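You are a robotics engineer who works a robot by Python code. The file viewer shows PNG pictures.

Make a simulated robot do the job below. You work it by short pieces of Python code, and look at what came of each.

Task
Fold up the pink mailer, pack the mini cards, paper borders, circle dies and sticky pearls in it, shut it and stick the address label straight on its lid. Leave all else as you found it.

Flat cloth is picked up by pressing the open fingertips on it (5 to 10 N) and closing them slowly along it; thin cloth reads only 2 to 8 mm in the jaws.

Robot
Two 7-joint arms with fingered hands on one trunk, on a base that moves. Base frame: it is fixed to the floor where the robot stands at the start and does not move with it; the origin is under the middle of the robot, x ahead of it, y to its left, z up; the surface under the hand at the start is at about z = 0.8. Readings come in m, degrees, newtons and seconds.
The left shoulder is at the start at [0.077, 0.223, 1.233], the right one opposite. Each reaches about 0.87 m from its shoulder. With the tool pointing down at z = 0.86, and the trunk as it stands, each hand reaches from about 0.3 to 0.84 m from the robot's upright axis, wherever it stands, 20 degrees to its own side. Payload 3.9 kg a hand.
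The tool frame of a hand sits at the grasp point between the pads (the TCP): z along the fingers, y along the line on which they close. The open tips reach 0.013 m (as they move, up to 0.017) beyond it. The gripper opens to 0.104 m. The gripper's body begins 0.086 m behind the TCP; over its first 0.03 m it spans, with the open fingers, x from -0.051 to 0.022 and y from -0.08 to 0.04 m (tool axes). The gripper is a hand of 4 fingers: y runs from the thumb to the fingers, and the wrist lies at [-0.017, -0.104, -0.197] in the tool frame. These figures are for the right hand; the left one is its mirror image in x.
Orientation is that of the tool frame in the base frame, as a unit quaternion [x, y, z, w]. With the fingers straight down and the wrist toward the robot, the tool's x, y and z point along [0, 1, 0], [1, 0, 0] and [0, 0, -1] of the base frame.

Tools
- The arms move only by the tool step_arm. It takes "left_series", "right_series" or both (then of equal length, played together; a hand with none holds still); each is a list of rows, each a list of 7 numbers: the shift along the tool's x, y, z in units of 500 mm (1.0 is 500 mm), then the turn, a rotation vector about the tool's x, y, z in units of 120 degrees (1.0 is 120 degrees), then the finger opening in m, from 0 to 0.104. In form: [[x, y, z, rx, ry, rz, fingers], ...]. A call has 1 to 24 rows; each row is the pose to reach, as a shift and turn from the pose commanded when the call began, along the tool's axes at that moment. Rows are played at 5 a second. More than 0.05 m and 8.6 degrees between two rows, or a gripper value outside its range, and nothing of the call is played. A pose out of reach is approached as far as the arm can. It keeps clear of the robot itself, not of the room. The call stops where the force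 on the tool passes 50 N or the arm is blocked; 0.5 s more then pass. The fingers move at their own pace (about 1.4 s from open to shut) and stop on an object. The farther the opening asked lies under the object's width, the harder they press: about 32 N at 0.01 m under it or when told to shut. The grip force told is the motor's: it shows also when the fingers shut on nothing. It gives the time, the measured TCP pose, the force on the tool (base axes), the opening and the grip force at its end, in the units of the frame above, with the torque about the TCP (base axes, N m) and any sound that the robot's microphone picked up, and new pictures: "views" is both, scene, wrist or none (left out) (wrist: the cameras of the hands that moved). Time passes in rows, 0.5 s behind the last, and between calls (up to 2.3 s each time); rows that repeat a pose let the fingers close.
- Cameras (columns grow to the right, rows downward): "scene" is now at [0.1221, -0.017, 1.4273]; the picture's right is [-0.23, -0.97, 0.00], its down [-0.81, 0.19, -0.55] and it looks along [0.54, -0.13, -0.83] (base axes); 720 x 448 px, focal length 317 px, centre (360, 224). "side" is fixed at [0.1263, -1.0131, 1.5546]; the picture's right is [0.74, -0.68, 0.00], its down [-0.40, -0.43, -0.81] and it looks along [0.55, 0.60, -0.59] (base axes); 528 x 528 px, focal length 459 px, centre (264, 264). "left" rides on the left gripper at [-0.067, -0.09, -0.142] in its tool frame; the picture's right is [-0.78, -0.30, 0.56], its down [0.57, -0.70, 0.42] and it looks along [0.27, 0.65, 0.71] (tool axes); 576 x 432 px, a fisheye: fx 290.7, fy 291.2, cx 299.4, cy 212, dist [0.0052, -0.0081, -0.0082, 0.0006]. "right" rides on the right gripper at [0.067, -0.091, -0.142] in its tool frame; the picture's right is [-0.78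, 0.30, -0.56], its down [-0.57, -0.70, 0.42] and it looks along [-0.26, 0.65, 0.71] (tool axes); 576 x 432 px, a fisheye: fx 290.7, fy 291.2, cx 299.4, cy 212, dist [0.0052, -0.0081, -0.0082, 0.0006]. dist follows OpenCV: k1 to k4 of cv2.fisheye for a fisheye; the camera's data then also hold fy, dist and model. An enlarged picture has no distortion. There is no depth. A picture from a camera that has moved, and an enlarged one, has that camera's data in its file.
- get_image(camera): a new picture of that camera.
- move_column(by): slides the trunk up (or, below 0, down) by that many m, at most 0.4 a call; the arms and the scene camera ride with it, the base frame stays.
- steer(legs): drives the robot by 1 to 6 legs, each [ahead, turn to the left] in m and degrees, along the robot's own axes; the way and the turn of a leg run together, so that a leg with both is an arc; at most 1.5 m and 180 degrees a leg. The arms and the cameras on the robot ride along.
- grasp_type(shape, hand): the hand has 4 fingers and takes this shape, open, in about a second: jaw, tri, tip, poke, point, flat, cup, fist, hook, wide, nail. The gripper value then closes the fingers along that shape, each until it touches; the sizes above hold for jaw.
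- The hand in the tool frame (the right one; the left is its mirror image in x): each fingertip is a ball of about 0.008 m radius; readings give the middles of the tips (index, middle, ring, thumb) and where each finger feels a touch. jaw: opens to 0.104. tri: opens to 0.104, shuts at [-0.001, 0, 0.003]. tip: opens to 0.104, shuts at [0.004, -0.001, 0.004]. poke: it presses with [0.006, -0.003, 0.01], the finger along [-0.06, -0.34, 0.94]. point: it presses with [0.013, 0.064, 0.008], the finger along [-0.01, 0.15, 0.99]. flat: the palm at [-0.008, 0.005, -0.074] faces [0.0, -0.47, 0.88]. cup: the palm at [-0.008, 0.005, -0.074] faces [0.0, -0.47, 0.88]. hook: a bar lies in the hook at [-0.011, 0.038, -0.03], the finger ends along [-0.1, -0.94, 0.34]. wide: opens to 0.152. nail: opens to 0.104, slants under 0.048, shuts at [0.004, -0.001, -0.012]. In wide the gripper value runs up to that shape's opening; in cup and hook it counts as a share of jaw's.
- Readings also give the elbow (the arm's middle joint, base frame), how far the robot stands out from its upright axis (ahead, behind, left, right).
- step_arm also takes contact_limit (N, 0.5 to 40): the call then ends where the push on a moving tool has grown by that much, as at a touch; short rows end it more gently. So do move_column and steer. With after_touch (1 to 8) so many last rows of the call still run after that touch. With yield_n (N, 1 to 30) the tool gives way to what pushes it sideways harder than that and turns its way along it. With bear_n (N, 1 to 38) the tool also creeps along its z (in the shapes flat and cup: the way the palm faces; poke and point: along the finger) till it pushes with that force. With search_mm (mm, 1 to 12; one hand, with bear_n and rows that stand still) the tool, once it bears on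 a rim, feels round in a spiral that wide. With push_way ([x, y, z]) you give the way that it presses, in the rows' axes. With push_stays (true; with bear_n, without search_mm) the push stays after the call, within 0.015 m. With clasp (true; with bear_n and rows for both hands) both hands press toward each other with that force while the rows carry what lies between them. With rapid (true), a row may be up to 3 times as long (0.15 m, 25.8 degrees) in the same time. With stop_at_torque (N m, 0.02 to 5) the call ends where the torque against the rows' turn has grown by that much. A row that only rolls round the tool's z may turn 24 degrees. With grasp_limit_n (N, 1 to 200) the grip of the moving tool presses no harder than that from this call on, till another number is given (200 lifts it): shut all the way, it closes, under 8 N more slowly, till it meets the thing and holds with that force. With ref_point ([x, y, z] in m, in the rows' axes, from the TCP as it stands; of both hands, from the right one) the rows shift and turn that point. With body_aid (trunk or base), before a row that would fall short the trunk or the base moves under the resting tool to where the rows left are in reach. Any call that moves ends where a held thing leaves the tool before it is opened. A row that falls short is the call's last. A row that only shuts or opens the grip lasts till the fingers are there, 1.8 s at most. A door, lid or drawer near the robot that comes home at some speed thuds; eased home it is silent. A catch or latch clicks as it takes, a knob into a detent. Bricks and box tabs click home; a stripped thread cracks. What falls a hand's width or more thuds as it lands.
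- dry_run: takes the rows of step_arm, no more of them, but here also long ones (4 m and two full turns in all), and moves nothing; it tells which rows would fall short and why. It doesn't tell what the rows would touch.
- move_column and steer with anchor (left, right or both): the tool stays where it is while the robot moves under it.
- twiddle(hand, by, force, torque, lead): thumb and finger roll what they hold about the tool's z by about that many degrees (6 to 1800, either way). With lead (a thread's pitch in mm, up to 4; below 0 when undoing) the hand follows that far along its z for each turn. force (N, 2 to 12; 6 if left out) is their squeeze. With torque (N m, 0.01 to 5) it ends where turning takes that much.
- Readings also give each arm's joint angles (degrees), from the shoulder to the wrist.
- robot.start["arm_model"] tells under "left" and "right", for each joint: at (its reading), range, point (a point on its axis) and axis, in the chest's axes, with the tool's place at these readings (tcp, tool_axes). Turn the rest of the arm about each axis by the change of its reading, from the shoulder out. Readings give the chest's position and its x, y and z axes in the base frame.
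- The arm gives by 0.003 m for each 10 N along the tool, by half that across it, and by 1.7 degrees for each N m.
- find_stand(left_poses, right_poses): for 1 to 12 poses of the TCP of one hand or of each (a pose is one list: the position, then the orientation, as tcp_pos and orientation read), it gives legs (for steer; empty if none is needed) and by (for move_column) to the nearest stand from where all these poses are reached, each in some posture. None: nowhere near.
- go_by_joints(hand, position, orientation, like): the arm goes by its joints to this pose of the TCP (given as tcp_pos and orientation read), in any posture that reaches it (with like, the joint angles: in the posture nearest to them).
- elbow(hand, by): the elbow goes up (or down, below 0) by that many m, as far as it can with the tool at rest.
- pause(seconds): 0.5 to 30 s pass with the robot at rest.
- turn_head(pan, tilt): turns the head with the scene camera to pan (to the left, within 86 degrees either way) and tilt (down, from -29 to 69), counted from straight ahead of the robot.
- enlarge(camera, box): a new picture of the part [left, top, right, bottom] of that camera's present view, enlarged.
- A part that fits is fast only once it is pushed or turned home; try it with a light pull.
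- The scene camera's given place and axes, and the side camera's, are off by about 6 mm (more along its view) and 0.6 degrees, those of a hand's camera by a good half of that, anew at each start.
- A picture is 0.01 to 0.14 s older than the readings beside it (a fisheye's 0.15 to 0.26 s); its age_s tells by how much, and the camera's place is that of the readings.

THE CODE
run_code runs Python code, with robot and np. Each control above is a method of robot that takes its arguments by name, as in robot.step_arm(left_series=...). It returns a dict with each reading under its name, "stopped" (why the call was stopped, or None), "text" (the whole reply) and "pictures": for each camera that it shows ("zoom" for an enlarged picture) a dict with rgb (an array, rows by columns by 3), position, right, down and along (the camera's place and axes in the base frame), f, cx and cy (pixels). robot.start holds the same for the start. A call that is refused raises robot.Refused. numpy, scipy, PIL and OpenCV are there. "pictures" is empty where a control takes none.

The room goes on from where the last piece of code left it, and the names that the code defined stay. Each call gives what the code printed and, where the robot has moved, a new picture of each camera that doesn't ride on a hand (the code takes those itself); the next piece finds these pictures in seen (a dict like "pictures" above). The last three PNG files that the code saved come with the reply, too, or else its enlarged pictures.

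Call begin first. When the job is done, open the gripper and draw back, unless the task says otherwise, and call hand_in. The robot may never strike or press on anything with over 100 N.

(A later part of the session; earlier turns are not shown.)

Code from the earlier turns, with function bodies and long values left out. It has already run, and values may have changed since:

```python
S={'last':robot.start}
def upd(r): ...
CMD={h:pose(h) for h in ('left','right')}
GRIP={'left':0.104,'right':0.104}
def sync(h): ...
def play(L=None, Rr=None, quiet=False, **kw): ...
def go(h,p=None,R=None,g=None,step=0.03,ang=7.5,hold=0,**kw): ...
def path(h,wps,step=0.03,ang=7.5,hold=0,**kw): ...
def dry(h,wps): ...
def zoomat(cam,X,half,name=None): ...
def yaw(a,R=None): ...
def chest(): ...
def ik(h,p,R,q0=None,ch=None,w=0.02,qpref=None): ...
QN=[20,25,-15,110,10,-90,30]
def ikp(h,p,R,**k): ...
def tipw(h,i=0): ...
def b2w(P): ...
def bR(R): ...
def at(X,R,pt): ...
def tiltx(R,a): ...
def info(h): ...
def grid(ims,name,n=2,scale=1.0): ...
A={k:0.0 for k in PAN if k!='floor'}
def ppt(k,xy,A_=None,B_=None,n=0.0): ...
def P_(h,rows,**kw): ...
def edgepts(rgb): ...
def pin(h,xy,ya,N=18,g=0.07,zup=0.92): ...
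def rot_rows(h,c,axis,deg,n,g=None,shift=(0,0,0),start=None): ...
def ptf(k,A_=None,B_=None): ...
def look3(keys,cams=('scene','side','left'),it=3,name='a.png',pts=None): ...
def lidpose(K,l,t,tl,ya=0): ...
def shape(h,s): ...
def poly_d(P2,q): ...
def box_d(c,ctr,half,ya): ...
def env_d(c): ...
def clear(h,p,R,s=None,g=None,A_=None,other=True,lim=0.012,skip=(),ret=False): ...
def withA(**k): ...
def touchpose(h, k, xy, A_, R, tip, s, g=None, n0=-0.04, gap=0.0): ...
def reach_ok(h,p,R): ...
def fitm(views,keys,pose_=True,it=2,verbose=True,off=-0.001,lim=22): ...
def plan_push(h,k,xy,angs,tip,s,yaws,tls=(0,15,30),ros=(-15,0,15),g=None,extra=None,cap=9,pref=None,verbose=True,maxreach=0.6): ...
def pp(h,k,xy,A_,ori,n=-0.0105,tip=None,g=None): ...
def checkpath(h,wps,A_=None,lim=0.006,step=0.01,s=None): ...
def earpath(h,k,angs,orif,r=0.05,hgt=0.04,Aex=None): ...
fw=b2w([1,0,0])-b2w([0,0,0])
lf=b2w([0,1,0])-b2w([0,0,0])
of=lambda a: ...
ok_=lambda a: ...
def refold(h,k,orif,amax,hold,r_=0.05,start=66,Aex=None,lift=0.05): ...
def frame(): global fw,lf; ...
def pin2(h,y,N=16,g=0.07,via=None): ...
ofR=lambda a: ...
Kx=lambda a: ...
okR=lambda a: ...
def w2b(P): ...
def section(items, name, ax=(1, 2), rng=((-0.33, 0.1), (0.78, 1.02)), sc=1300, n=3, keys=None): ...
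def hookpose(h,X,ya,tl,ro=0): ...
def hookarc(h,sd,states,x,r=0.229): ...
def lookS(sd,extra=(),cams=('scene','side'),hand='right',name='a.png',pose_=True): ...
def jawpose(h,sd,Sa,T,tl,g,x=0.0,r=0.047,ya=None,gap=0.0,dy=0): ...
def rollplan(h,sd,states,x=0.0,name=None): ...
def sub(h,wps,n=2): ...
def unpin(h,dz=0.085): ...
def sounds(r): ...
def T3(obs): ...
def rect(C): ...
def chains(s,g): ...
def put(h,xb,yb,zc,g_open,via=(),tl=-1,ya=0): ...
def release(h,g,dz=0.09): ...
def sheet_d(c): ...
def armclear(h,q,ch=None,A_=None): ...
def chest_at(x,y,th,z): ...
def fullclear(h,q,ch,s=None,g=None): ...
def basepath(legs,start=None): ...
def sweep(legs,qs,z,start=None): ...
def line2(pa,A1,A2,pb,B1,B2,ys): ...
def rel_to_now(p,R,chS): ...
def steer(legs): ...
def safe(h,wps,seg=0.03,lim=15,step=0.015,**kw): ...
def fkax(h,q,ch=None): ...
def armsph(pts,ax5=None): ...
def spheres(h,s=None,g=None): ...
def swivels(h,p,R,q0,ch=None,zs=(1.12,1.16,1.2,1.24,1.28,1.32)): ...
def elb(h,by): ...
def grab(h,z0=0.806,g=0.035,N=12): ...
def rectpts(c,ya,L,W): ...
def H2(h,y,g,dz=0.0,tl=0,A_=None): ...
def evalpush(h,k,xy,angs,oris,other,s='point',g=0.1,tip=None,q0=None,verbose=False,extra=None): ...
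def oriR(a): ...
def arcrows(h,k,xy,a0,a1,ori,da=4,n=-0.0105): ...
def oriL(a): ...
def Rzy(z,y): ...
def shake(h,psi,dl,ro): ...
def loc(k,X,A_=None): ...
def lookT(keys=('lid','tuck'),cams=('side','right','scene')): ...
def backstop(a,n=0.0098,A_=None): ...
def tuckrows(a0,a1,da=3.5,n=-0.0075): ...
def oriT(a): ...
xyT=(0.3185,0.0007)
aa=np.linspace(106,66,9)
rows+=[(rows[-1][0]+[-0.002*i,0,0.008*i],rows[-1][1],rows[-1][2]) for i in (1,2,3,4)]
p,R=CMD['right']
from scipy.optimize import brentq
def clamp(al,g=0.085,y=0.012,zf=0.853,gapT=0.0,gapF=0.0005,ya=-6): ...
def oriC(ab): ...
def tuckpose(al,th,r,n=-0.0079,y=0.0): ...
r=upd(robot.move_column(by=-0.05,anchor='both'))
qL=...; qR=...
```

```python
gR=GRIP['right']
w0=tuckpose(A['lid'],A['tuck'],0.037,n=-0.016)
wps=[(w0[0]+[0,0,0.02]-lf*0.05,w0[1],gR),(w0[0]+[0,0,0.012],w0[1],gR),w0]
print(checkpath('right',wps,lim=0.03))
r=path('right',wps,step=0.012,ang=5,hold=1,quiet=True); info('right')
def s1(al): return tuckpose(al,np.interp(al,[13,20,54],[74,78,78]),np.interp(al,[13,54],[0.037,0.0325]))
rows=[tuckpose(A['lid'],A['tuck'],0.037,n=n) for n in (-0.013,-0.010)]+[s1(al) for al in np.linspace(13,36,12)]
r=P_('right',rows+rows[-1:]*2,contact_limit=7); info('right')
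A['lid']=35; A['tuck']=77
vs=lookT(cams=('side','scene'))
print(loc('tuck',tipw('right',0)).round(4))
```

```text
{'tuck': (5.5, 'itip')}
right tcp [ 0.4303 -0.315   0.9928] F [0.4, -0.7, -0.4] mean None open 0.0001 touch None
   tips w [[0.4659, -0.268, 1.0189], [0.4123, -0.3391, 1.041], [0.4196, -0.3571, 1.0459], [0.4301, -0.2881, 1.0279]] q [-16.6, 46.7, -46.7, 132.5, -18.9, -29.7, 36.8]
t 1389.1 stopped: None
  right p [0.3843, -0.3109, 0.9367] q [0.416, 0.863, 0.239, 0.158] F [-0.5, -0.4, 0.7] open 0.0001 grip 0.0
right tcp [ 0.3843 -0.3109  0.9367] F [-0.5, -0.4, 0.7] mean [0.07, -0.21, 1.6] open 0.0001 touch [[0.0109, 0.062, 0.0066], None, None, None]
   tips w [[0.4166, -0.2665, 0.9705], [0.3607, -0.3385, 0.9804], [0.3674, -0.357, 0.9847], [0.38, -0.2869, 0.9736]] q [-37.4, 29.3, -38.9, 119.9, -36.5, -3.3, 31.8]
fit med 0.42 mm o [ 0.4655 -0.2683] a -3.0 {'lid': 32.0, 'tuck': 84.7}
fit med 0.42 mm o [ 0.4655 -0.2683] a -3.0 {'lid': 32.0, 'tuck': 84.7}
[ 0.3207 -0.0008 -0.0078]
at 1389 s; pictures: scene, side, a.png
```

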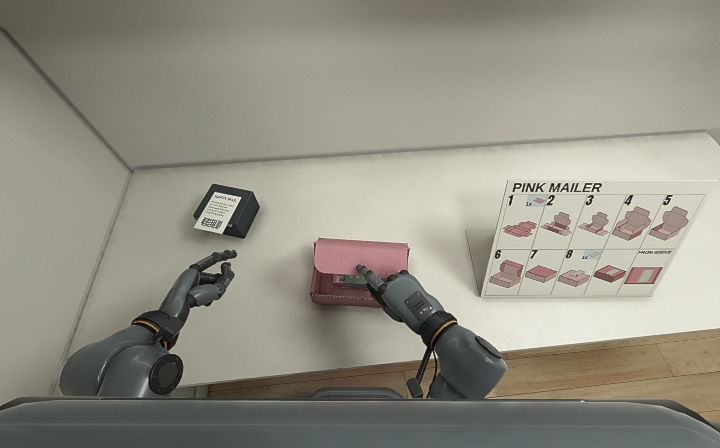

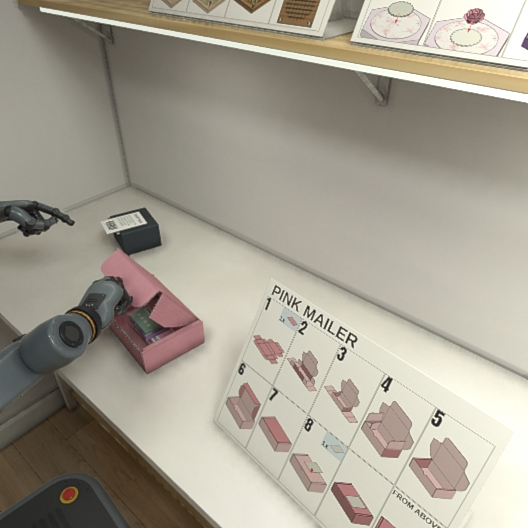

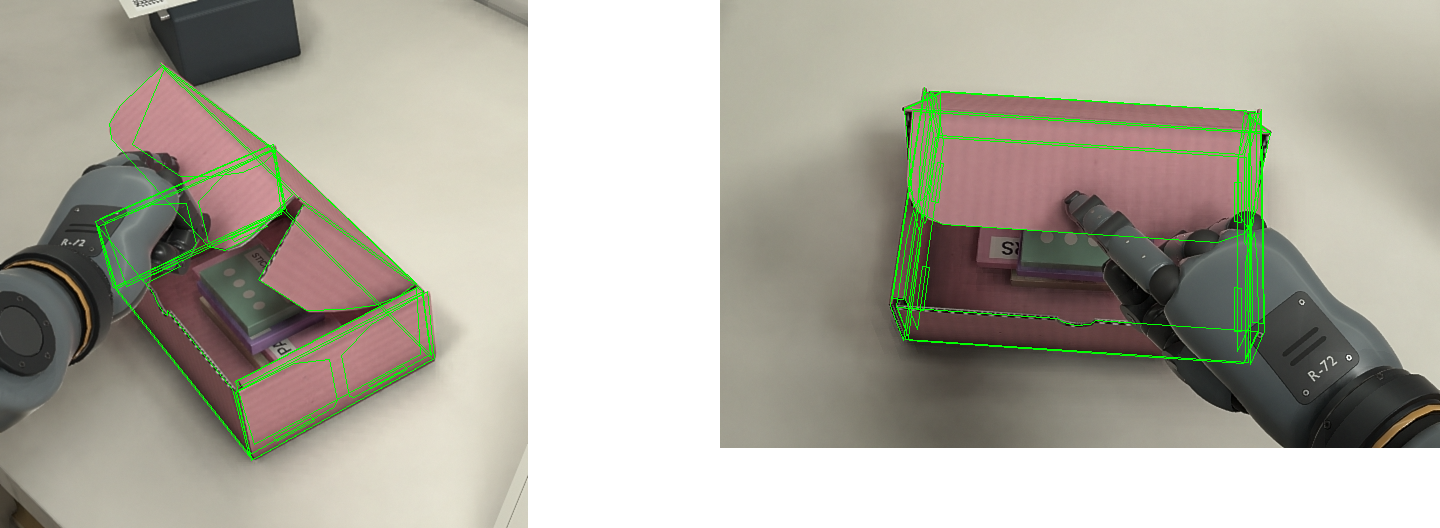

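```python
def s1(al): return tuckpose(al,np.interp(al,[32,35,52],[87,94,95]),np.interp(al,[32,52],[0.045,0.0415]))
rows=[s1(al) for al in np.r_[32,33,34,35,np.linspace(37,52,9)]]
print(rows[0][0]-CMD['right'][0],clear('right',rows[-1][0],rows[-1][1],A_=withA(lid=52,tuck=95),lim=0.03))
r=P_('right',rows+rows[-1:]*2,contact_limit=7); info('right')
A['lid']=50; A['tuck']=94
vs=lookT(cams=('side','scene'))
print(loc('tuck',tipw('right',0)).round(4))
```

```text
[-0.0003  0.0002 -0.004 ] {'tuck': (-2.9, 'itip')}
t 1392.3 stopped: None
  right p [0.3647, -0.3047, 0.8827] q [0.414, 0.848, 0.277, 0.183] F [-0.9, -0.2, 2.7] open 0.0961 grip 0.1
right tcp [ 0.3647 -0.3047  0.8827] F [-0.9, -0.2, 2.7] mean [-1.2, 0.42, 2.16] open 0.0961 touch [[0.0092, 0.0695, 0.0064], None, None, None]
   tips w [[0.3939, -0.2633, 0.9196], [0.3375, -0.3342, 0.9229], [0.3437, -0.3529, 0.9267], [0.3577, -0.2826, 0.9203]] q [-43.6, 15.5, -33.1, 105.9, -36.7, 16.1, 20.4]
fit med 0.44 mm o [ 0.4658 -0.2682] a -3.0 {'lid': 48.3, 'tuck': 96.9}
fit med 0.44 mm o [ 0.4658 -0.2682] a -3.0 {'lid': 48.3, 'tuck': 96.9}
[ 0.3286  0.0011 -0.009 ]
at 1392 s; pictures: scene, side, a.png
```

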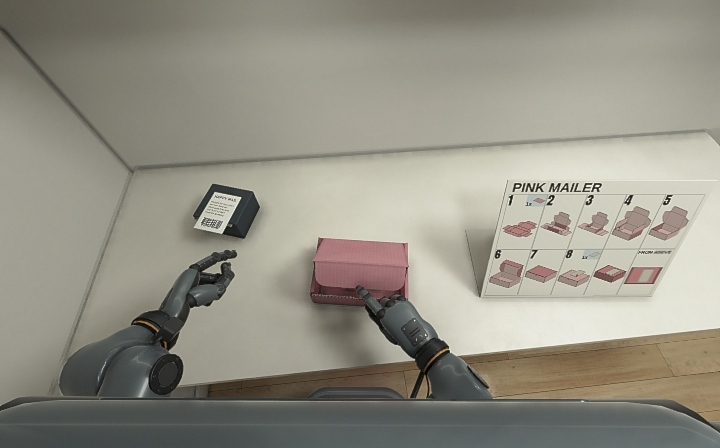

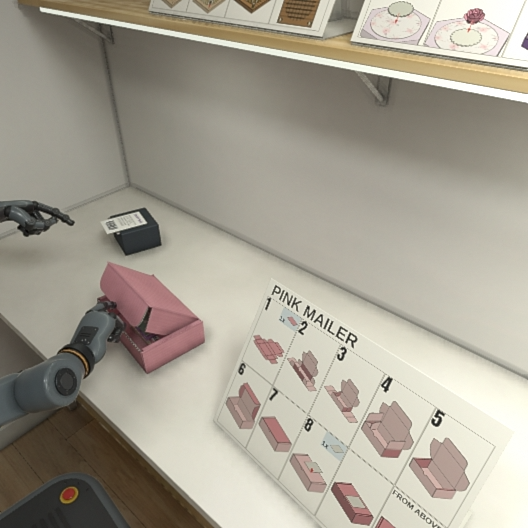

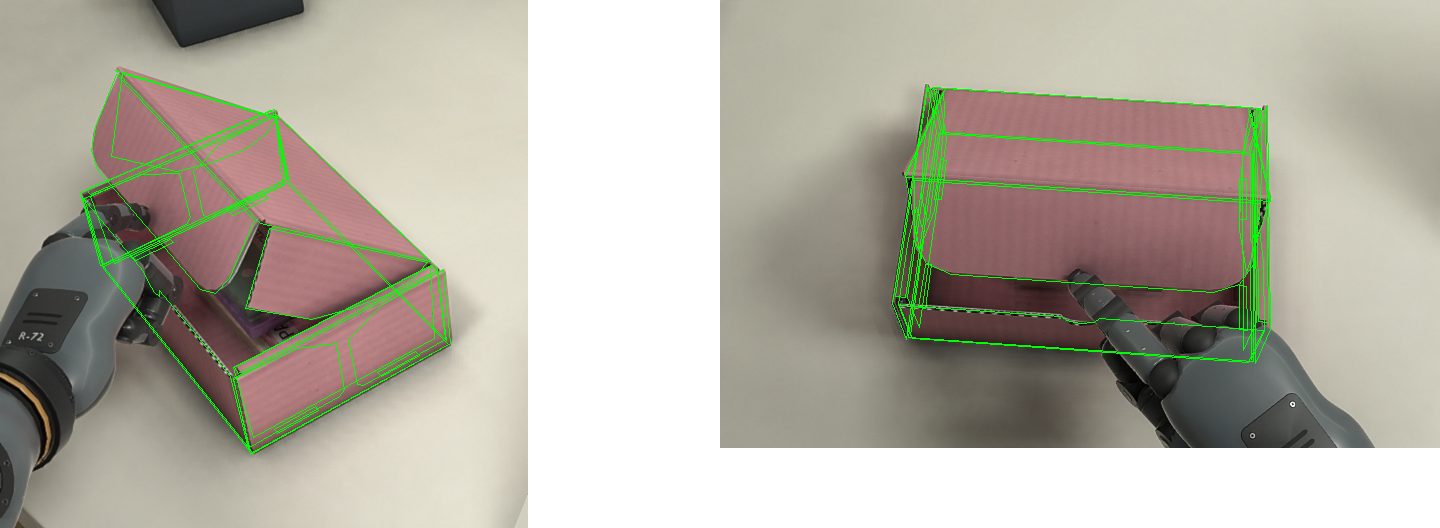

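```python
r=shape('left','jaw'); sync('left')
wl,tl=clamp(A['lid'],gapT=0.004,gapF=0.004); g=0.085
off=fw*0.75+np.array([0,0,0.65])
wps=[(np.array([0.44,-0.05,1.02]),tiltx(yaw(-25),10),g),(wl[0]+off*0.05+lf*0.13,wl[1],g),(wl[0]+off*0.04,wl[1],g),(wl[0]+off*0.015,wl[1],g)]
print(tl,checkpath('left',wps,lim=0.04),dry('left',wps+[wl]))
q=S['last']['left_joint angles']
for w in wps+[wl]:
    q=ikp('left',w[0],w[1],q0=q); print('    ',{k:v for k,v in fullclear('left',q,chest()).items() if v[0]<130})
```

```text
left jaw 0.0943 [[-0.0112, 0.0588, 0.0031], [0.0114, 0.0535, 0.0041], [0.0337, 0.0485, 0.0019], [-0.0022, -0.0554, 0.002]]
48.319108663867446 {'K': (14.8, 'itip'), 'lid': (15.9, 'itip')} every row is in reach
left fingertips at the last pose, as now bent (base frame): [[0.556, -0.273, 0.847], [0.559, -0.25, 0.846], [0.564, -0.226, 0.849], [0.482, -0.249, 0.937]]
left q [ -8.  47. -20. 140.  33. -81.  19.] err 0.000 0.0 margin 4 elbow [0.092 0.168 1.149] wrist [ 0.385 -0.006  1.232]
     {'lid': (100, 'itip')}
left q [ 57.  34. -71.  74.  76. -83.  39.] err 0.000 0.0 margin 32 elbow [0.366 0.064 1.243] wrist [ 0.645 -0.124  1.135]
     {'lid': (56, 'itip'), 'table': (73, 'mtip'), 'box': (49, 'itip'), 'disp': (120, 'r2')}
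left q [ 69.  19. -85.  64.  87. -77.  48.] err 0.000 0.0 margin 38 elbow [ 0.396 -0.027  1.265] wrist [ 0.63  -0.253  1.129]
     {'lid': (38, 'itip'), 'table': (67, 'mtip'), 'box': (38, 'itip')}
left q [ 67.  20. -86.  68.  84. -75.  51.] err 0.000 0.0 margin 40 elbow [ 0.392 -0.016  1.255] wrist [ 0.612 -0.252  1.112]
     {'lid': (20, 'itip'), 'table': (50, 'mtip'), 'box': (18, 'itip')}
left q [ 65.  21. -86.  70.  83. -74.  53.] err 0.000 0.0 margin 41 elbow [ 0.388 -0.01   1.249] wrist [ 0.6   -0.251  1.103]
     {'lid': (5, 'ttip'), 'table': (41, 'mtip'), 'box': (7, 'itip')}
at 1394 s; pictures: scene, side
```

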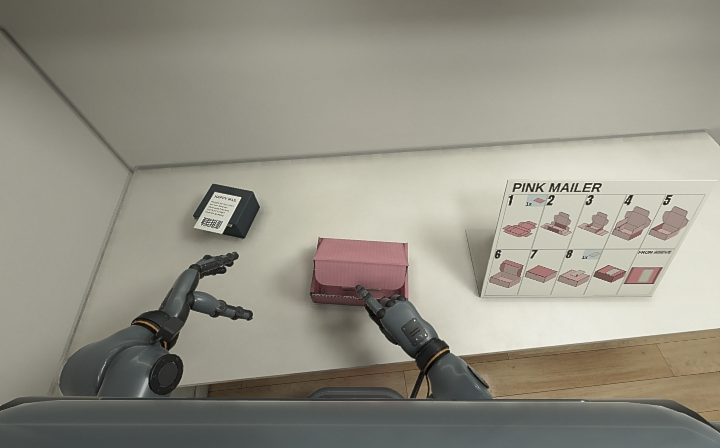

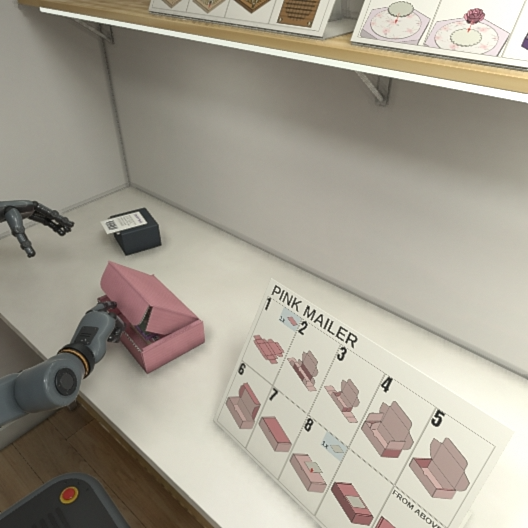

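```python
wps[0]=(np.array([0.47,-0.05,0.99]),tiltx(yaw(-25),5),g)
print(checkpath('left',wps,lim=0.04))
ok=safe('left',wps[:3],seg=0.09,step=0.018,lim=15)
info('right')
vs=lookT(cams=('side','scene'))
print(loc('tuck',tipw('right',0)).round(4)); info('left')
```

```text
{'K': (14.8, 'itip'), 'lid': (15.9, 'itip')}
[ 0.395 -0.042  0.989] [-45.  25.  -9. 142.  25. -43.  33.] [-0.09  0.06  1.16] {}
[ 0.42  -0.046  0.988] [-34.  34. -11. 140.  25. -53.  30.] [-0.03  0.11  1.14] {}
[ 0.444 -0.048  0.991] [-21.  42. -16. 138.  27. -62.  25.] [0.03 0.15 1.15] {}
[ 0.469 -0.05   0.988] [ -8.  47. -22. 133.  30. -70.  18.] [0.09 0.17 1.15] {}
[ 0.503 -0.077  0.966] [ 11.  39. -32. 118.  34. -86.  25.] [0.19 0.13 1.13] {}
[ 0.538 -0.104  0.945] [ 27.  29. -37.  95.  41. -97.  29.] [0.27 0.08 1.14] {'lid': (63, 'itip')}
[ 0.563 -0.143  0.925] [  41.   18.  -41.   69.   45. -100.   30.] [0.33 0.01 1.16] {'lid': (44, 'itip')}
[ 0.553 -0.225  0.921] [ 46.  12. -49.  64.  49. -97.  38.] [ 0.34 -0.03  1.18] {'lid': (36, 'itip')}
[ 0.553 -0.257  0.92 ] [ 50.   9. -54.  61.  53. -94.  41.] [ 0.35 -0.05  1.19] {'lid': (36, 'itip')}
right tcp [ 0.365  -0.3051  0.8825] F [0.3, -0.2, 0.9] mean None open 0.0961 touch [[0.0088, 0.0686, 0.0059], None, None, None]
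   tips w [[0.3946, -0.2635, 0.9208], [0.3378, -0.3346, 0.9227], [0.344, -0.3533, 0.9266], [0.358, -0.2829, 0.9201]] q [-43.6, 15.6, -33.2, 106.0, -36.7, 15.9, 20.5]
fit med 0.49 mm o [ 0.469  -0.2684] a -3.0 {'lid': 45.6, 'tuck': 96.0}
fit med 0.49 mm o [ 0.469  -0.2684] a -3.0 {'lid': 45.6, 'tuck': 96.0}
[ 0.3361  0.001  -0.009 ]
left tcp [ 0.5531 -0.2568  0.9198] F [0.6, 0.7, -1.2] mean None open 0.0853 touch None
   tips w [[0.5813, -0.2718, 0.8793], [0.5856, -0.2508, 0.8793], [0.5912, -0.2286, 0.8816], [0.5172, -0.2508, 0.9555]] q [50.2, 9.4, -53.5, 61.0, 53.1, -94.2, 41.2]
at 1407 s; pictures: scene, side, a.png
```

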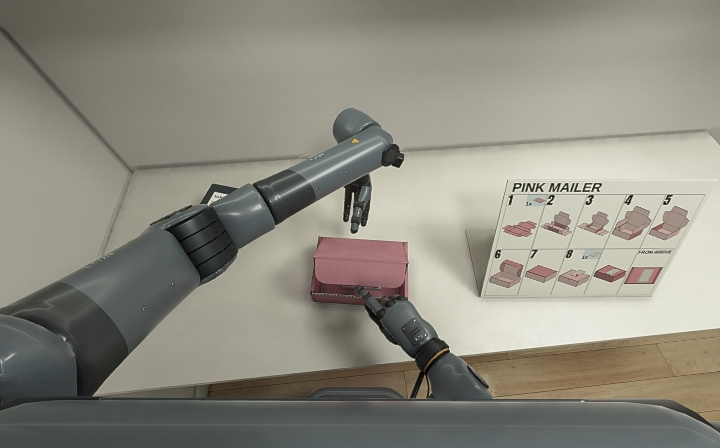

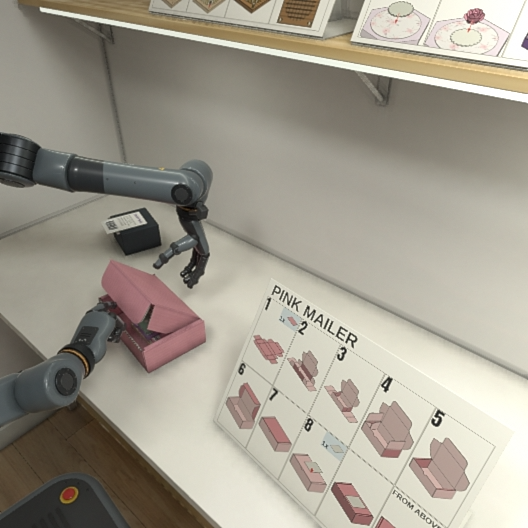

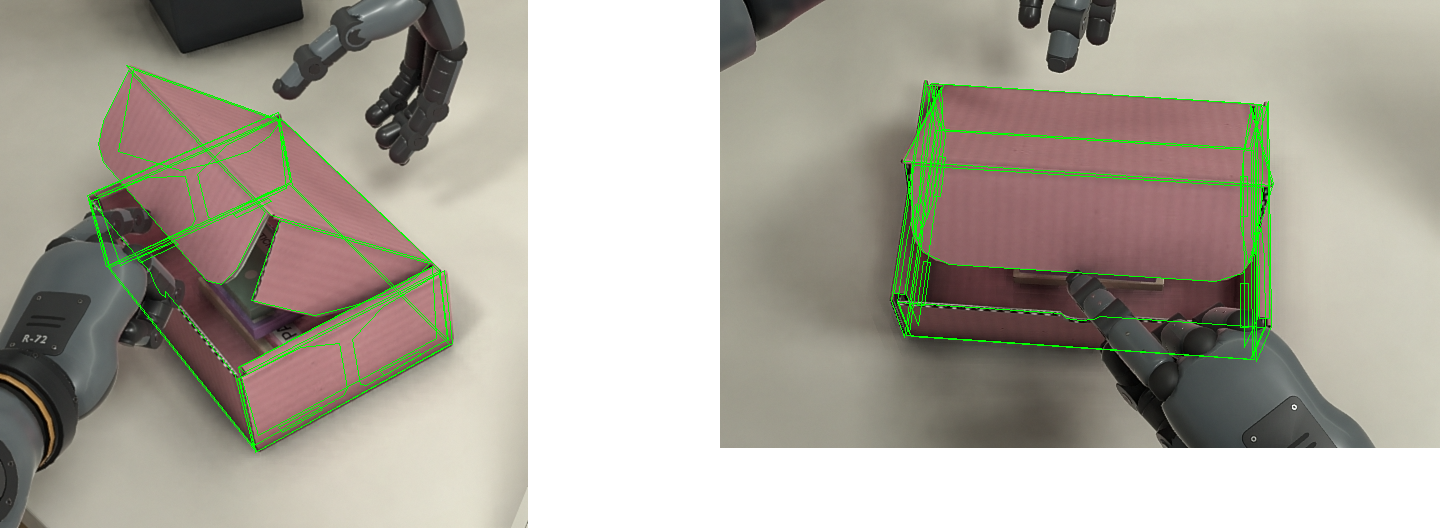

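```python
g=0.085
w1,_=clamp(45.5,gapT=0.006,gapF=0.006); w2,_=clamp(45.5,gapT=0.0,gapF=0.001)
r=path('left',[w1,w2],step=0.008,ang=3,quiet=True,contact_limit=6); info('left'); info('right')
als=np.linspace(47,55,5)
Lr=[clamp(al,gapF=0.0005)[0] for al in als]
Rr=[tuckpose(al,np.interp(al,[45.5,55],[96,97]),np.interp(al,[45.5,55],[0.059,0.037]),n=-0.009) for al in als]
print(Rr[0][0]-CMD['right'][0],Rr[-1][0]-CMD['right'][0])
r=play(L=Lr+Lr[-1:]*2,Rr=Rr+Rr[-1:]*2,contact_limit=8); info('left'); info('right')
A['lid']=53
vs=lookT(cams=('side','scene'))
print(loc('tuck',tipw('right',0)).round(4),loc('lid',tipw('left',3)).round(4),loc('K',tipw('left',1)).round(4))
```

```text
left tcp [ 0.5228 -0.2554  0.8935] F [1.4, -1.2, 1.1] mean None open 0.0849 touch [[-0.012, 0.0458, 0.0103], None, None, [-0.0011, -0.051, 0.0101]]
   tips w [[0.5502, -0.2704, 0.8525], [0.5544, -0.2494, 0.8523], [0.56, -0.2272, 0.8545], [0.4876, -0.2494, 0.9299]] q [45.3, 10.4, -54.6, 65.4, 51.5, -93.8, 43.0]
right tcp [ 0.3649 -0.3046  0.8824] F [-1.8, -0.1, 0.6] mean None open 0.0961 touch [[0.0087, 0.0687, 0.0058], None, None, None]
   tips w [[0.3945, -0.263, 0.9207], [0.3378, -0.3341, 0.9227], [0.344, -0.3528, 0.9265], [0.3579, -0.2824, 0.92]] q [-43.6, 15.6, -33.2, 106.0, -36.7, 15.9, 20.5]
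[0.     0.0001 0.0006] [ 0.0031 -0.0001 -0.0038]
t 1410.3 stopped: None
  left p [0.518, -0.2551, 0.8906] q [0.708, 0.609, -0.233, -0.271] F [2.7, -0.8, 3.7] open 0.0873 grip 5.2
  right p [0.3675, -0.3062, 0.8769] q [0.413, 0.849, 0.275, 0.182] F [-1.8, 0.0, 0.5] open 0.0 grip 0.0
left tcp [ 0.518  -0.2551  0.8906] F [2.7, -0.8, 3.7] mean [2.4, -0.95, 1.89] open 0.0873 touch [[-0.0122, 0.0442, 0.0086], None, None, [0.0006, -0.0487, 0.0107]]
   tips w [[0.5499, -0.2712, 0.8553], [0.5525, -0.249, 0.8547], [0.5569, -0.2267, 0.8576], [0.4784, -0.2495, 0.9203]] q [40.1, 14.8, -55.9, 76.8, 44.8, -90.5, 47.6]
right tcp [ 0.3675 -0.3062  0.8769] F [-1.8, 0.0, 0.5] mean [-2.47, -0.12, 0.51] open 0.0 touch [[0.0088, 0.0705, 0.0049], None, None, None]
   tips w [[0.398, -0.2638, 0.9148], [0.3405, -0.3357, 0.9173], [0.3467, -0.3543, 0.9212], [0.3605, -0.2839, 0.9145]] q [-42.8, 15.3, -33.0, 104.9, -36.4, 16.2, 20.4]
fit med 0.38 mm o [ 0.4696 -0.2684] a -3.0 {'lid': 55.1, 'tuck': 94.3}
fit med 0.38 mm o [ 0.4696 -0.2684] a -3.0 {'lid': 55.1, 'tuck': 94.3}
[ 0.3155  0.0008 -0.008 ] [ 0.2176  0.0193 -0.0084] [ 0.123   0.0237 -0.0112]
at 1410 s; pictures: scene, side, a.png
```

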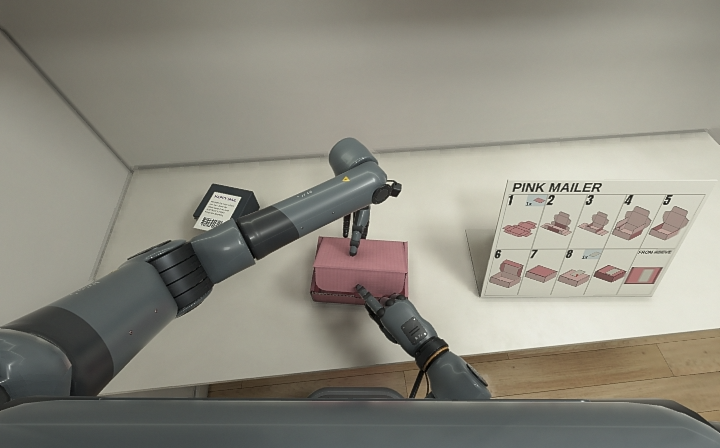

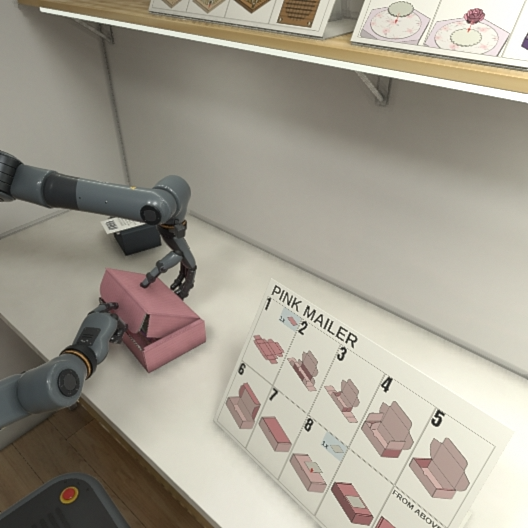

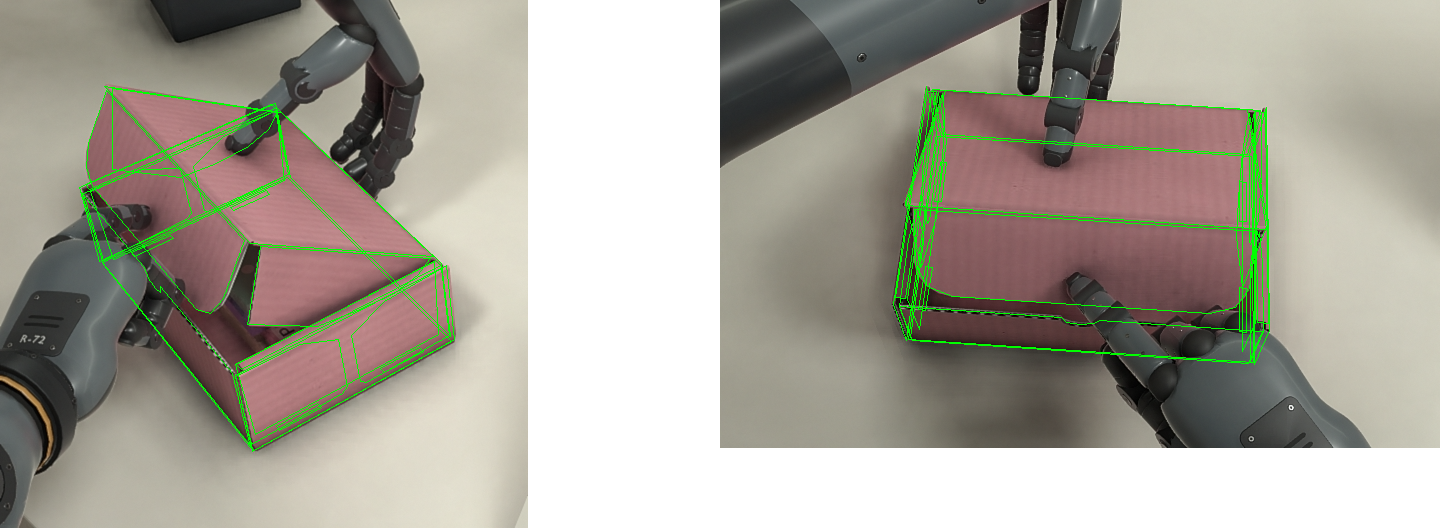

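```python
ts=np.linspace(0,1,8)[1:]
Lr=[clamp(55+5*t,gapF=0.0005)[0] for t in ts]
Rr=[tuckpose(55+5*t,97+12.5*t,0.038-0.004*t,n=-0.0085) for t in ts]
r=play(L=Lr+Lr[-1:]*1,Rr=Rr+Rr[-1:]*1,contact_limit=8); info('left'); info('right')
A['lid']=60; A['tuck']=106
vs=lookT(cams=('side','scene'))
print(loc('tuck',tipw('right',0)).round(4),'tip',w2b(ppt('tuck',(0.334,0),n=-0.003)).round(4))
```

```text
t 1412.5 stopped: None
  left p [0.5161, -0.254, 0.8885] q [0.718, 0.616, -0.21, -0.248] F [4.0, -1.5, 2.7] open 0.0874 grip 4.9
  right p [0.3716, -0.3066, 0.8647] q [0.411, 0.849, 0.275, 0.183] F [-3.2, 0.3, -0.7] open 0.0 grip 0.0
left tcp [ 0.5161 -0.254   0.8885] F [4.0, -1.5, 2.7] mean None open 0.0874 touch [[-0.0115, 0.0445, 0.0075], None, None, [0.0003, -0.0475, 0.0106]]
   tips w [[0.5496, -0.2696, 0.8546], [0.553, -0.2483, 0.855], [0.5563, -0.227, 0.8605], [0.4762, -0.2484, 0.9141]] q [37.9, 16.7, -56.9, 81.5, 41.1, -88.7, 49.5]
right tcp [ 0.3716 -0.3066  0.8647] F [-3.2, 0.3, -0.7] mean None open 0.0 touch [[0.0095, 0.069, 0.0058], None, None, None]
   tips w [[0.4012, -0.2637, 0.9014], [0.3445, -0.3361, 0.905], [0.3509, -0.3547, 0.909], [0.3645, -0.2843, 0.9022]] q [-41.2, 14.3, -32.4, 101.8, -35.7, 17.5, 19.5]
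fit med 0.39 mm o [ 0.4696 -0.2683] a -3.0 {'lid': 59.9, 'tuck': 107.5}
fit med 0.39 mm o [ 0.4696 -0.2683] a -3.0 {'lid': 59.9, 'tuck': 107.5}
[ 0.3124  0.001  -0.0102] tip [-0.0658  0.      0.8789]
at 1412 s; pictures: scene, side, a.png
```

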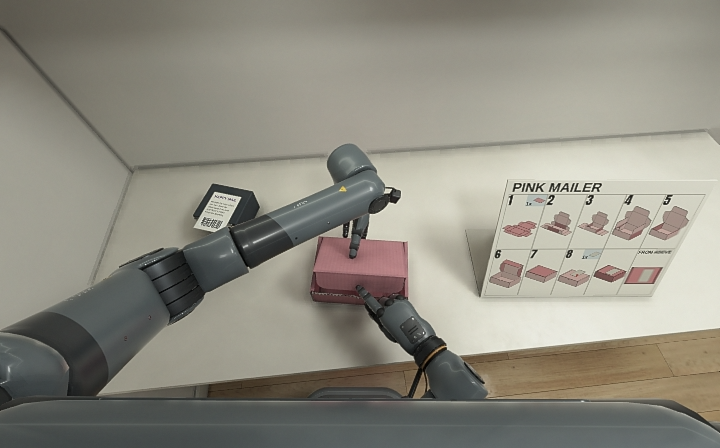

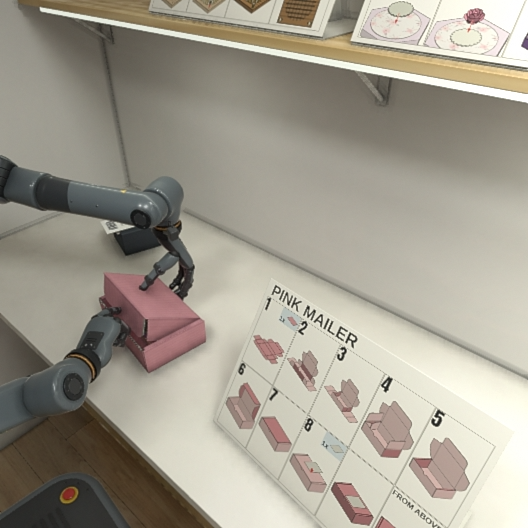

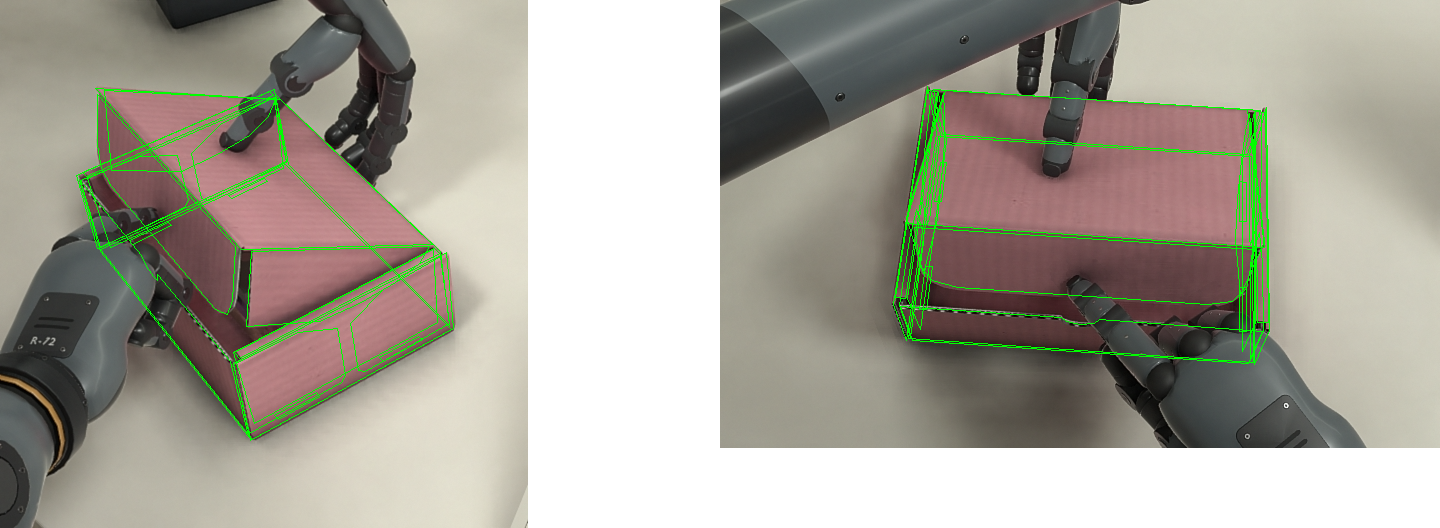

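```python
ts=np.linspace(0,1,9)[1:]
Lr=[clamp(60+11*t,gapF=0.0005)[0] for t in ts]
Rr=[tuckpose(60+11*t,np.interp(t,[0,0.5,1],[109.5,109,106]),0.034-0.005*t,n=-0.0085) for t in ts]
r=play(L=Lr+Lr[-1:]*1,Rr=Rr+Rr[-1:]*1,contact_limit=7); info('left'); info('right'); print(sounds(r))
A['lid']=70; A['tuck']=104
vs=lookT(cams=('side','scene'))
print(loc('tuck',tipw('right',0)).round(4),'tip',w2b(ppt('tuck',(0.334,0),n=-0.003)).round(4))
grid([vs[0]['rgb'],vs[1]['rgb']],'b.png')
```

```text
t 1414.5 stopped: None
  left p [0.5113, -0.254, 0.8841] q [0.734, 0.632, -0.161, -0.189] F [3.1, -0.7, 4.0] open 0.0874 grip 5.0
  right p [0.3645, -0.3059, 0.8433] q [0.412, 0.85, 0.274, 0.182] F [-3.8, -0.6, 0.3] open 0.096 grip 0.0
left tcp [ 0.5113 -0.254   0.8841] F [3.1, -0.7, 4.0] mean None open 0.0874 touch [[-0.0119, 0.0435, 0.0081], None, None, [0.0003, -0.0468, 0.0111]]
   tips w [[0.5482, -0.2705, 0.857], [0.553, -0.2489, 0.8567], [0.5554, -0.2275, 0.8621], [0.4679, -0.248, 0.9029]] q [32.9, 20.5, -59.3, 90.1, 31.7, -83.7, 54.1]
right tcp [ 0.3645 -0.3059  0.8433] F [-3.8, -0.6, 0.3] mean None open 0.096 touch [[0.0091, 0.0702, 0.0061], None, None, None]
   tips w [[0.3942, -0.2638, 0.8809], [0.3376, -0.3353, 0.8838], [0.3439, -0.354, 0.8877], [0.3575, -0.2836, 0.8808]] q [-40.8, 12.1, -31.5, 97.2, -34.7, 20.6, 17.0]
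{}
fit med 0.33 mm o [ 0.4699 -0.2684] a -3.1 {'lid': 69.8, 'tuck': 103.7}
fit med 0.33 mm o [ 0.4699 -0.2684] a -3.1 {'lid': 69.8, 'tuck': 103.7}
[ 0.3097  0.0005 -0.0117] tip [-0.0695 -0.      0.8559]
at 1414 s; pictures: scene, side, a.png, b.png
```

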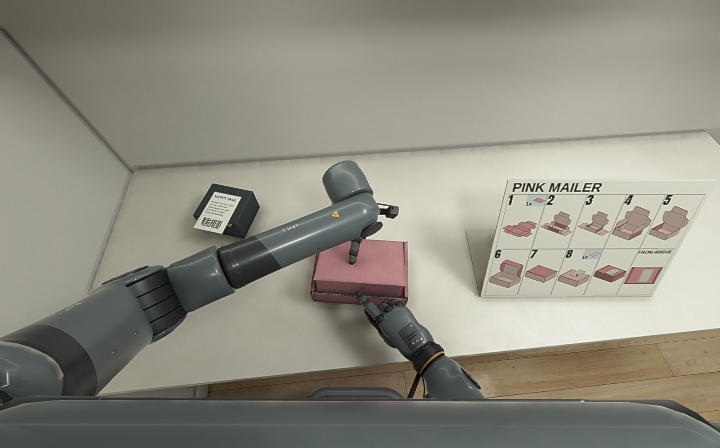

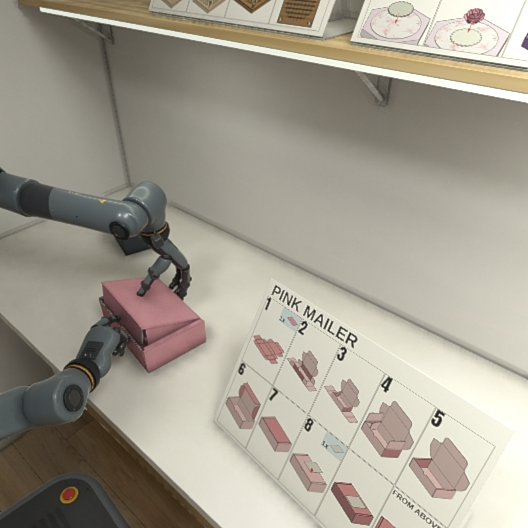

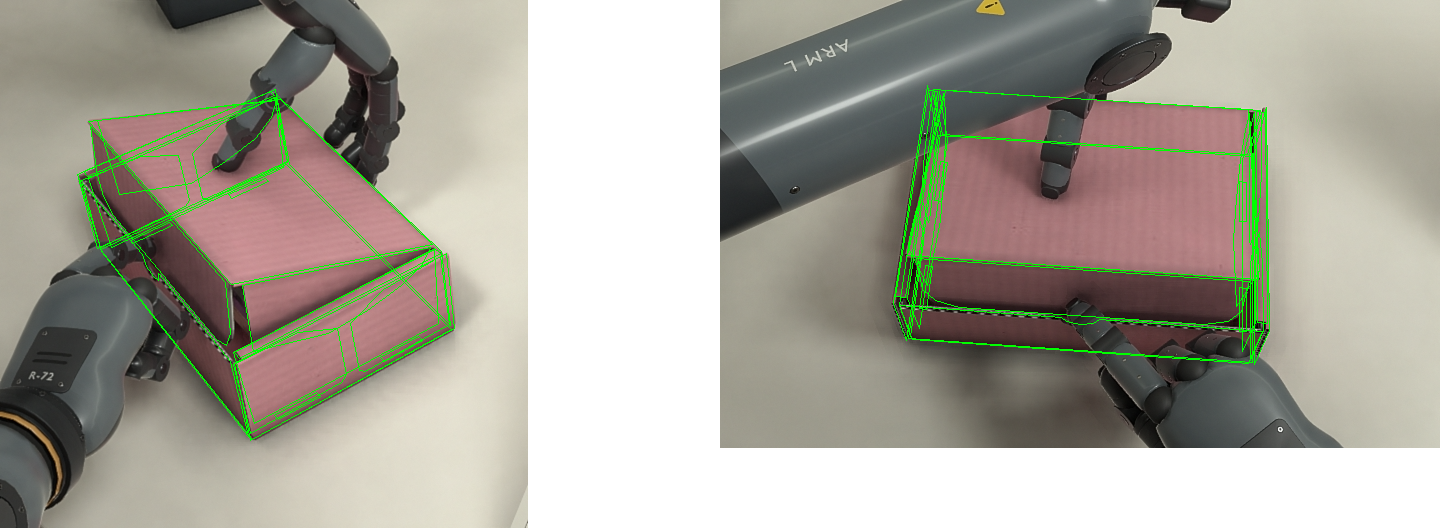

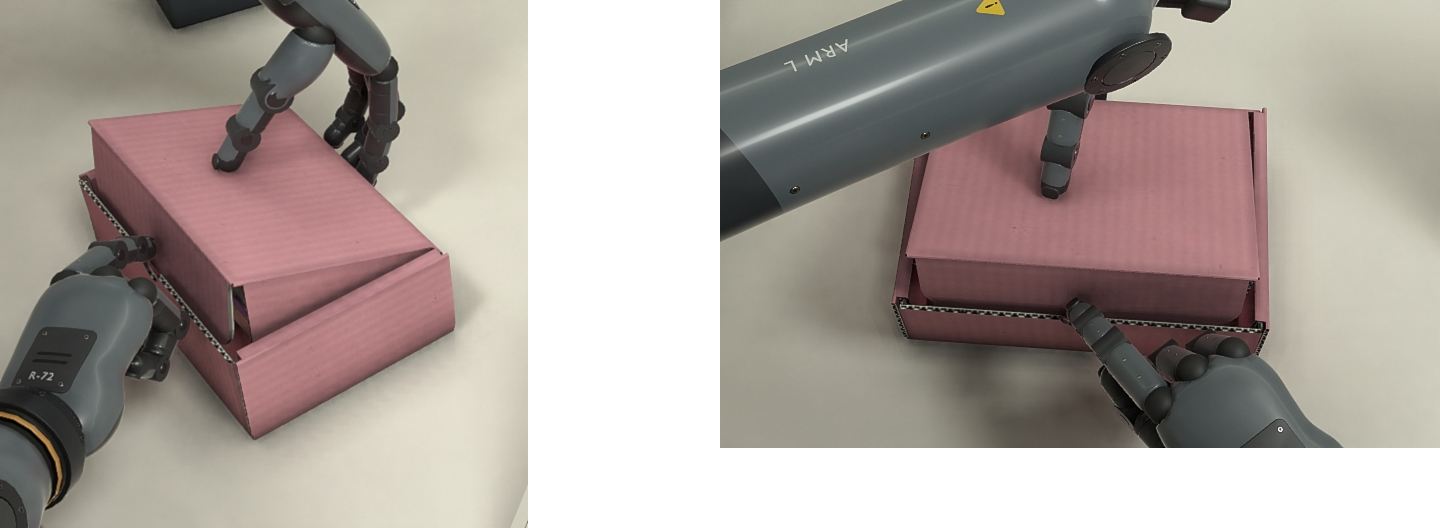

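```python
p,R=CMD['right']; gR=GRIP['right']
r=path('right',[(p-fw*0.008+[0,0,0.002],R,gR)],step=0.002,quiet=True,hold=1)
r=path('right',[(p-fw*0.03-lf*0.01+[0,0,0.02],R,gR)],step=0.008,quiet=True); info('left')
rows=[clamp(al,gapF=0.002)[0] for al in np.linspace(72.5,88,11)]
r=P_('left',rows+rows[-1:]*2,contact_limit=12); info('left'); print(sounds(r))
A['lid']=86; A['tuck']=90
vs=lookT(keys=('lid',),cams=('side','scene'))
grid([vs[0]['rgb'],vs[1]['rgb']],'a.png')
```

```text
left tcp [ 0.5105 -0.2525  0.8828] F [1.5, 0.0, 3.8] mean None open 0.0873 touch [[-0.0117, 0.0429, 0.0075], None, None, [0.0001, -0.0474, 0.0111]]
   tips w [[0.5474, -0.269, 0.8557], [0.5522, -0.2474, 0.8554], [0.5546, -0.226, 0.8608], [0.4671, -0.2465, 0.9016]] q [32.8, 20.5, -59.3, 90.1, 31.6, -83.6, 54.1]
t 1420.2 stopped: None
  left p [0.5065, -0.2524, 0.8695] q [0.755, 0.644, -0.079, -0.095] F [2.0, -0.8, 0.7] open 0.0826 grip 1.6
left tcp [ 0.5065 -0.2524  0.8695] F [2.0, -0.8, 0.7] mean [0.72, -0.47, 1.73] open 0.0826 touch [[-0.0116, 0.0399, 0.0056], None, None, [0.001, -0.045, 0.0114]]
   tips w [[0.5491, -0.271, 0.8541], [0.5529, -0.2486, 0.8535], [0.5527, -0.2267, 0.8591], [0.4611, -0.2454, 0.8769]] q [26.6, 25.7, -65.0, 97.5, 14.4, -73.4, 61.9]
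{}
fit med 0.33 mm o [ 0.4677 -0.2679] a -2.8 {'lid': 69.7}
fit med 0.33 mm o [ 0.4677 -0.2679] a -2.9 {'lid': 69.3}
at 1420 s; pictures: scene, side, a.png
```

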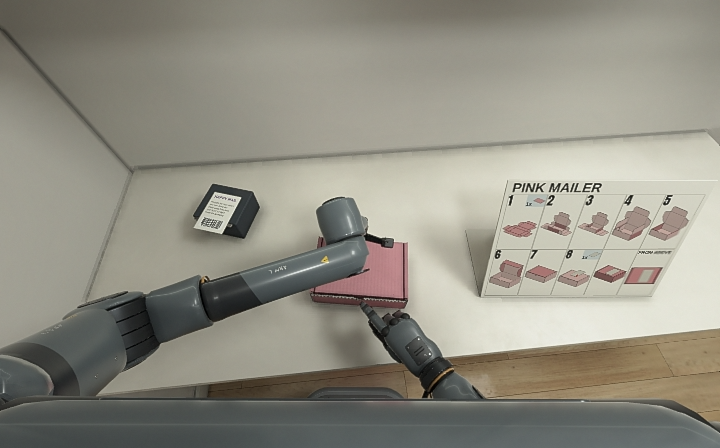

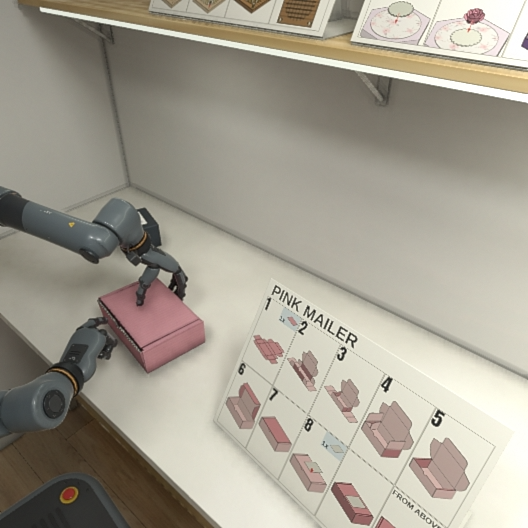

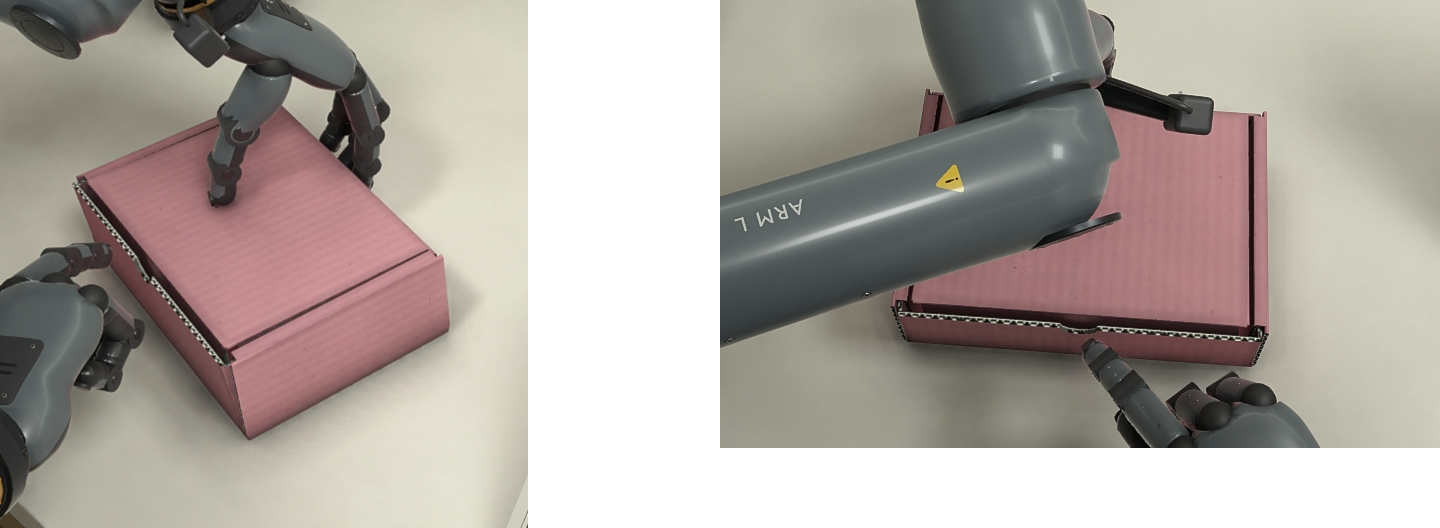

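```python
A['lid']=88; A['tuck']=88
rows=[clamp(al,gapF=0.004)[0] for al in np.linspace(88.4,91,7)]
r=P_('left',rows+rows[-1:]*3,contact_limit=6); info('left'); print(sounds(r))
r=upd(robot.pause(seconds=8)); info('left'); print(sounds(r))
z1=zoomat('side',b2w([-0.05,-0.08,0.865]),30); z2=zoomat('right',b2w([-0.07,0.05,0.865]),90)
grid([z1['rgb'],z2['rgb']],'a.png')
```

```text
t 1422.1 stopped: stopped in row 8 (left hand): the held thing left the tool; the commanded pose is now the measured one
  left p [0.5041, -0.2518, 0.866] q [0.754, 0.648, -0.069, -0.084] F [1.0, 0.3, 0.7] open 0.0864 grip 0.1
left tcp [ 0.5041 -0.2518  0.866 ] F [1.0, 0.3, 0.7] mean None open 0.0864 touch None
   tips w [[0.5499, -0.2698, 0.8506], [0.5529, -0.2484, 0.8507], [0.5573, -0.2256, 0.8553], [0.4541, -0.2438, 0.8738]] q [25.4, 26.0, -65.6, 98.0, 11.4, -72.3, 63.3]
{}
left tcp [ 0.5041 -0.2519  0.8662] F [-0.7, -0.3, -0.2] mean [-0.04, -0.03, 0.16] open 0.0854 touch None
   tips w [[0.5499, -0.27, 0.8509], [0.5529, -0.2486, 0.8509], [0.5573, -0.2257, 0.8555], [0.4538, -0.2439, 0.8743]] q [25.4, 26.0, -65.6, 98.1, 11.3, -72.2, 63.4]
{}
at 1430 s; pictures: scene, side, a.png
```

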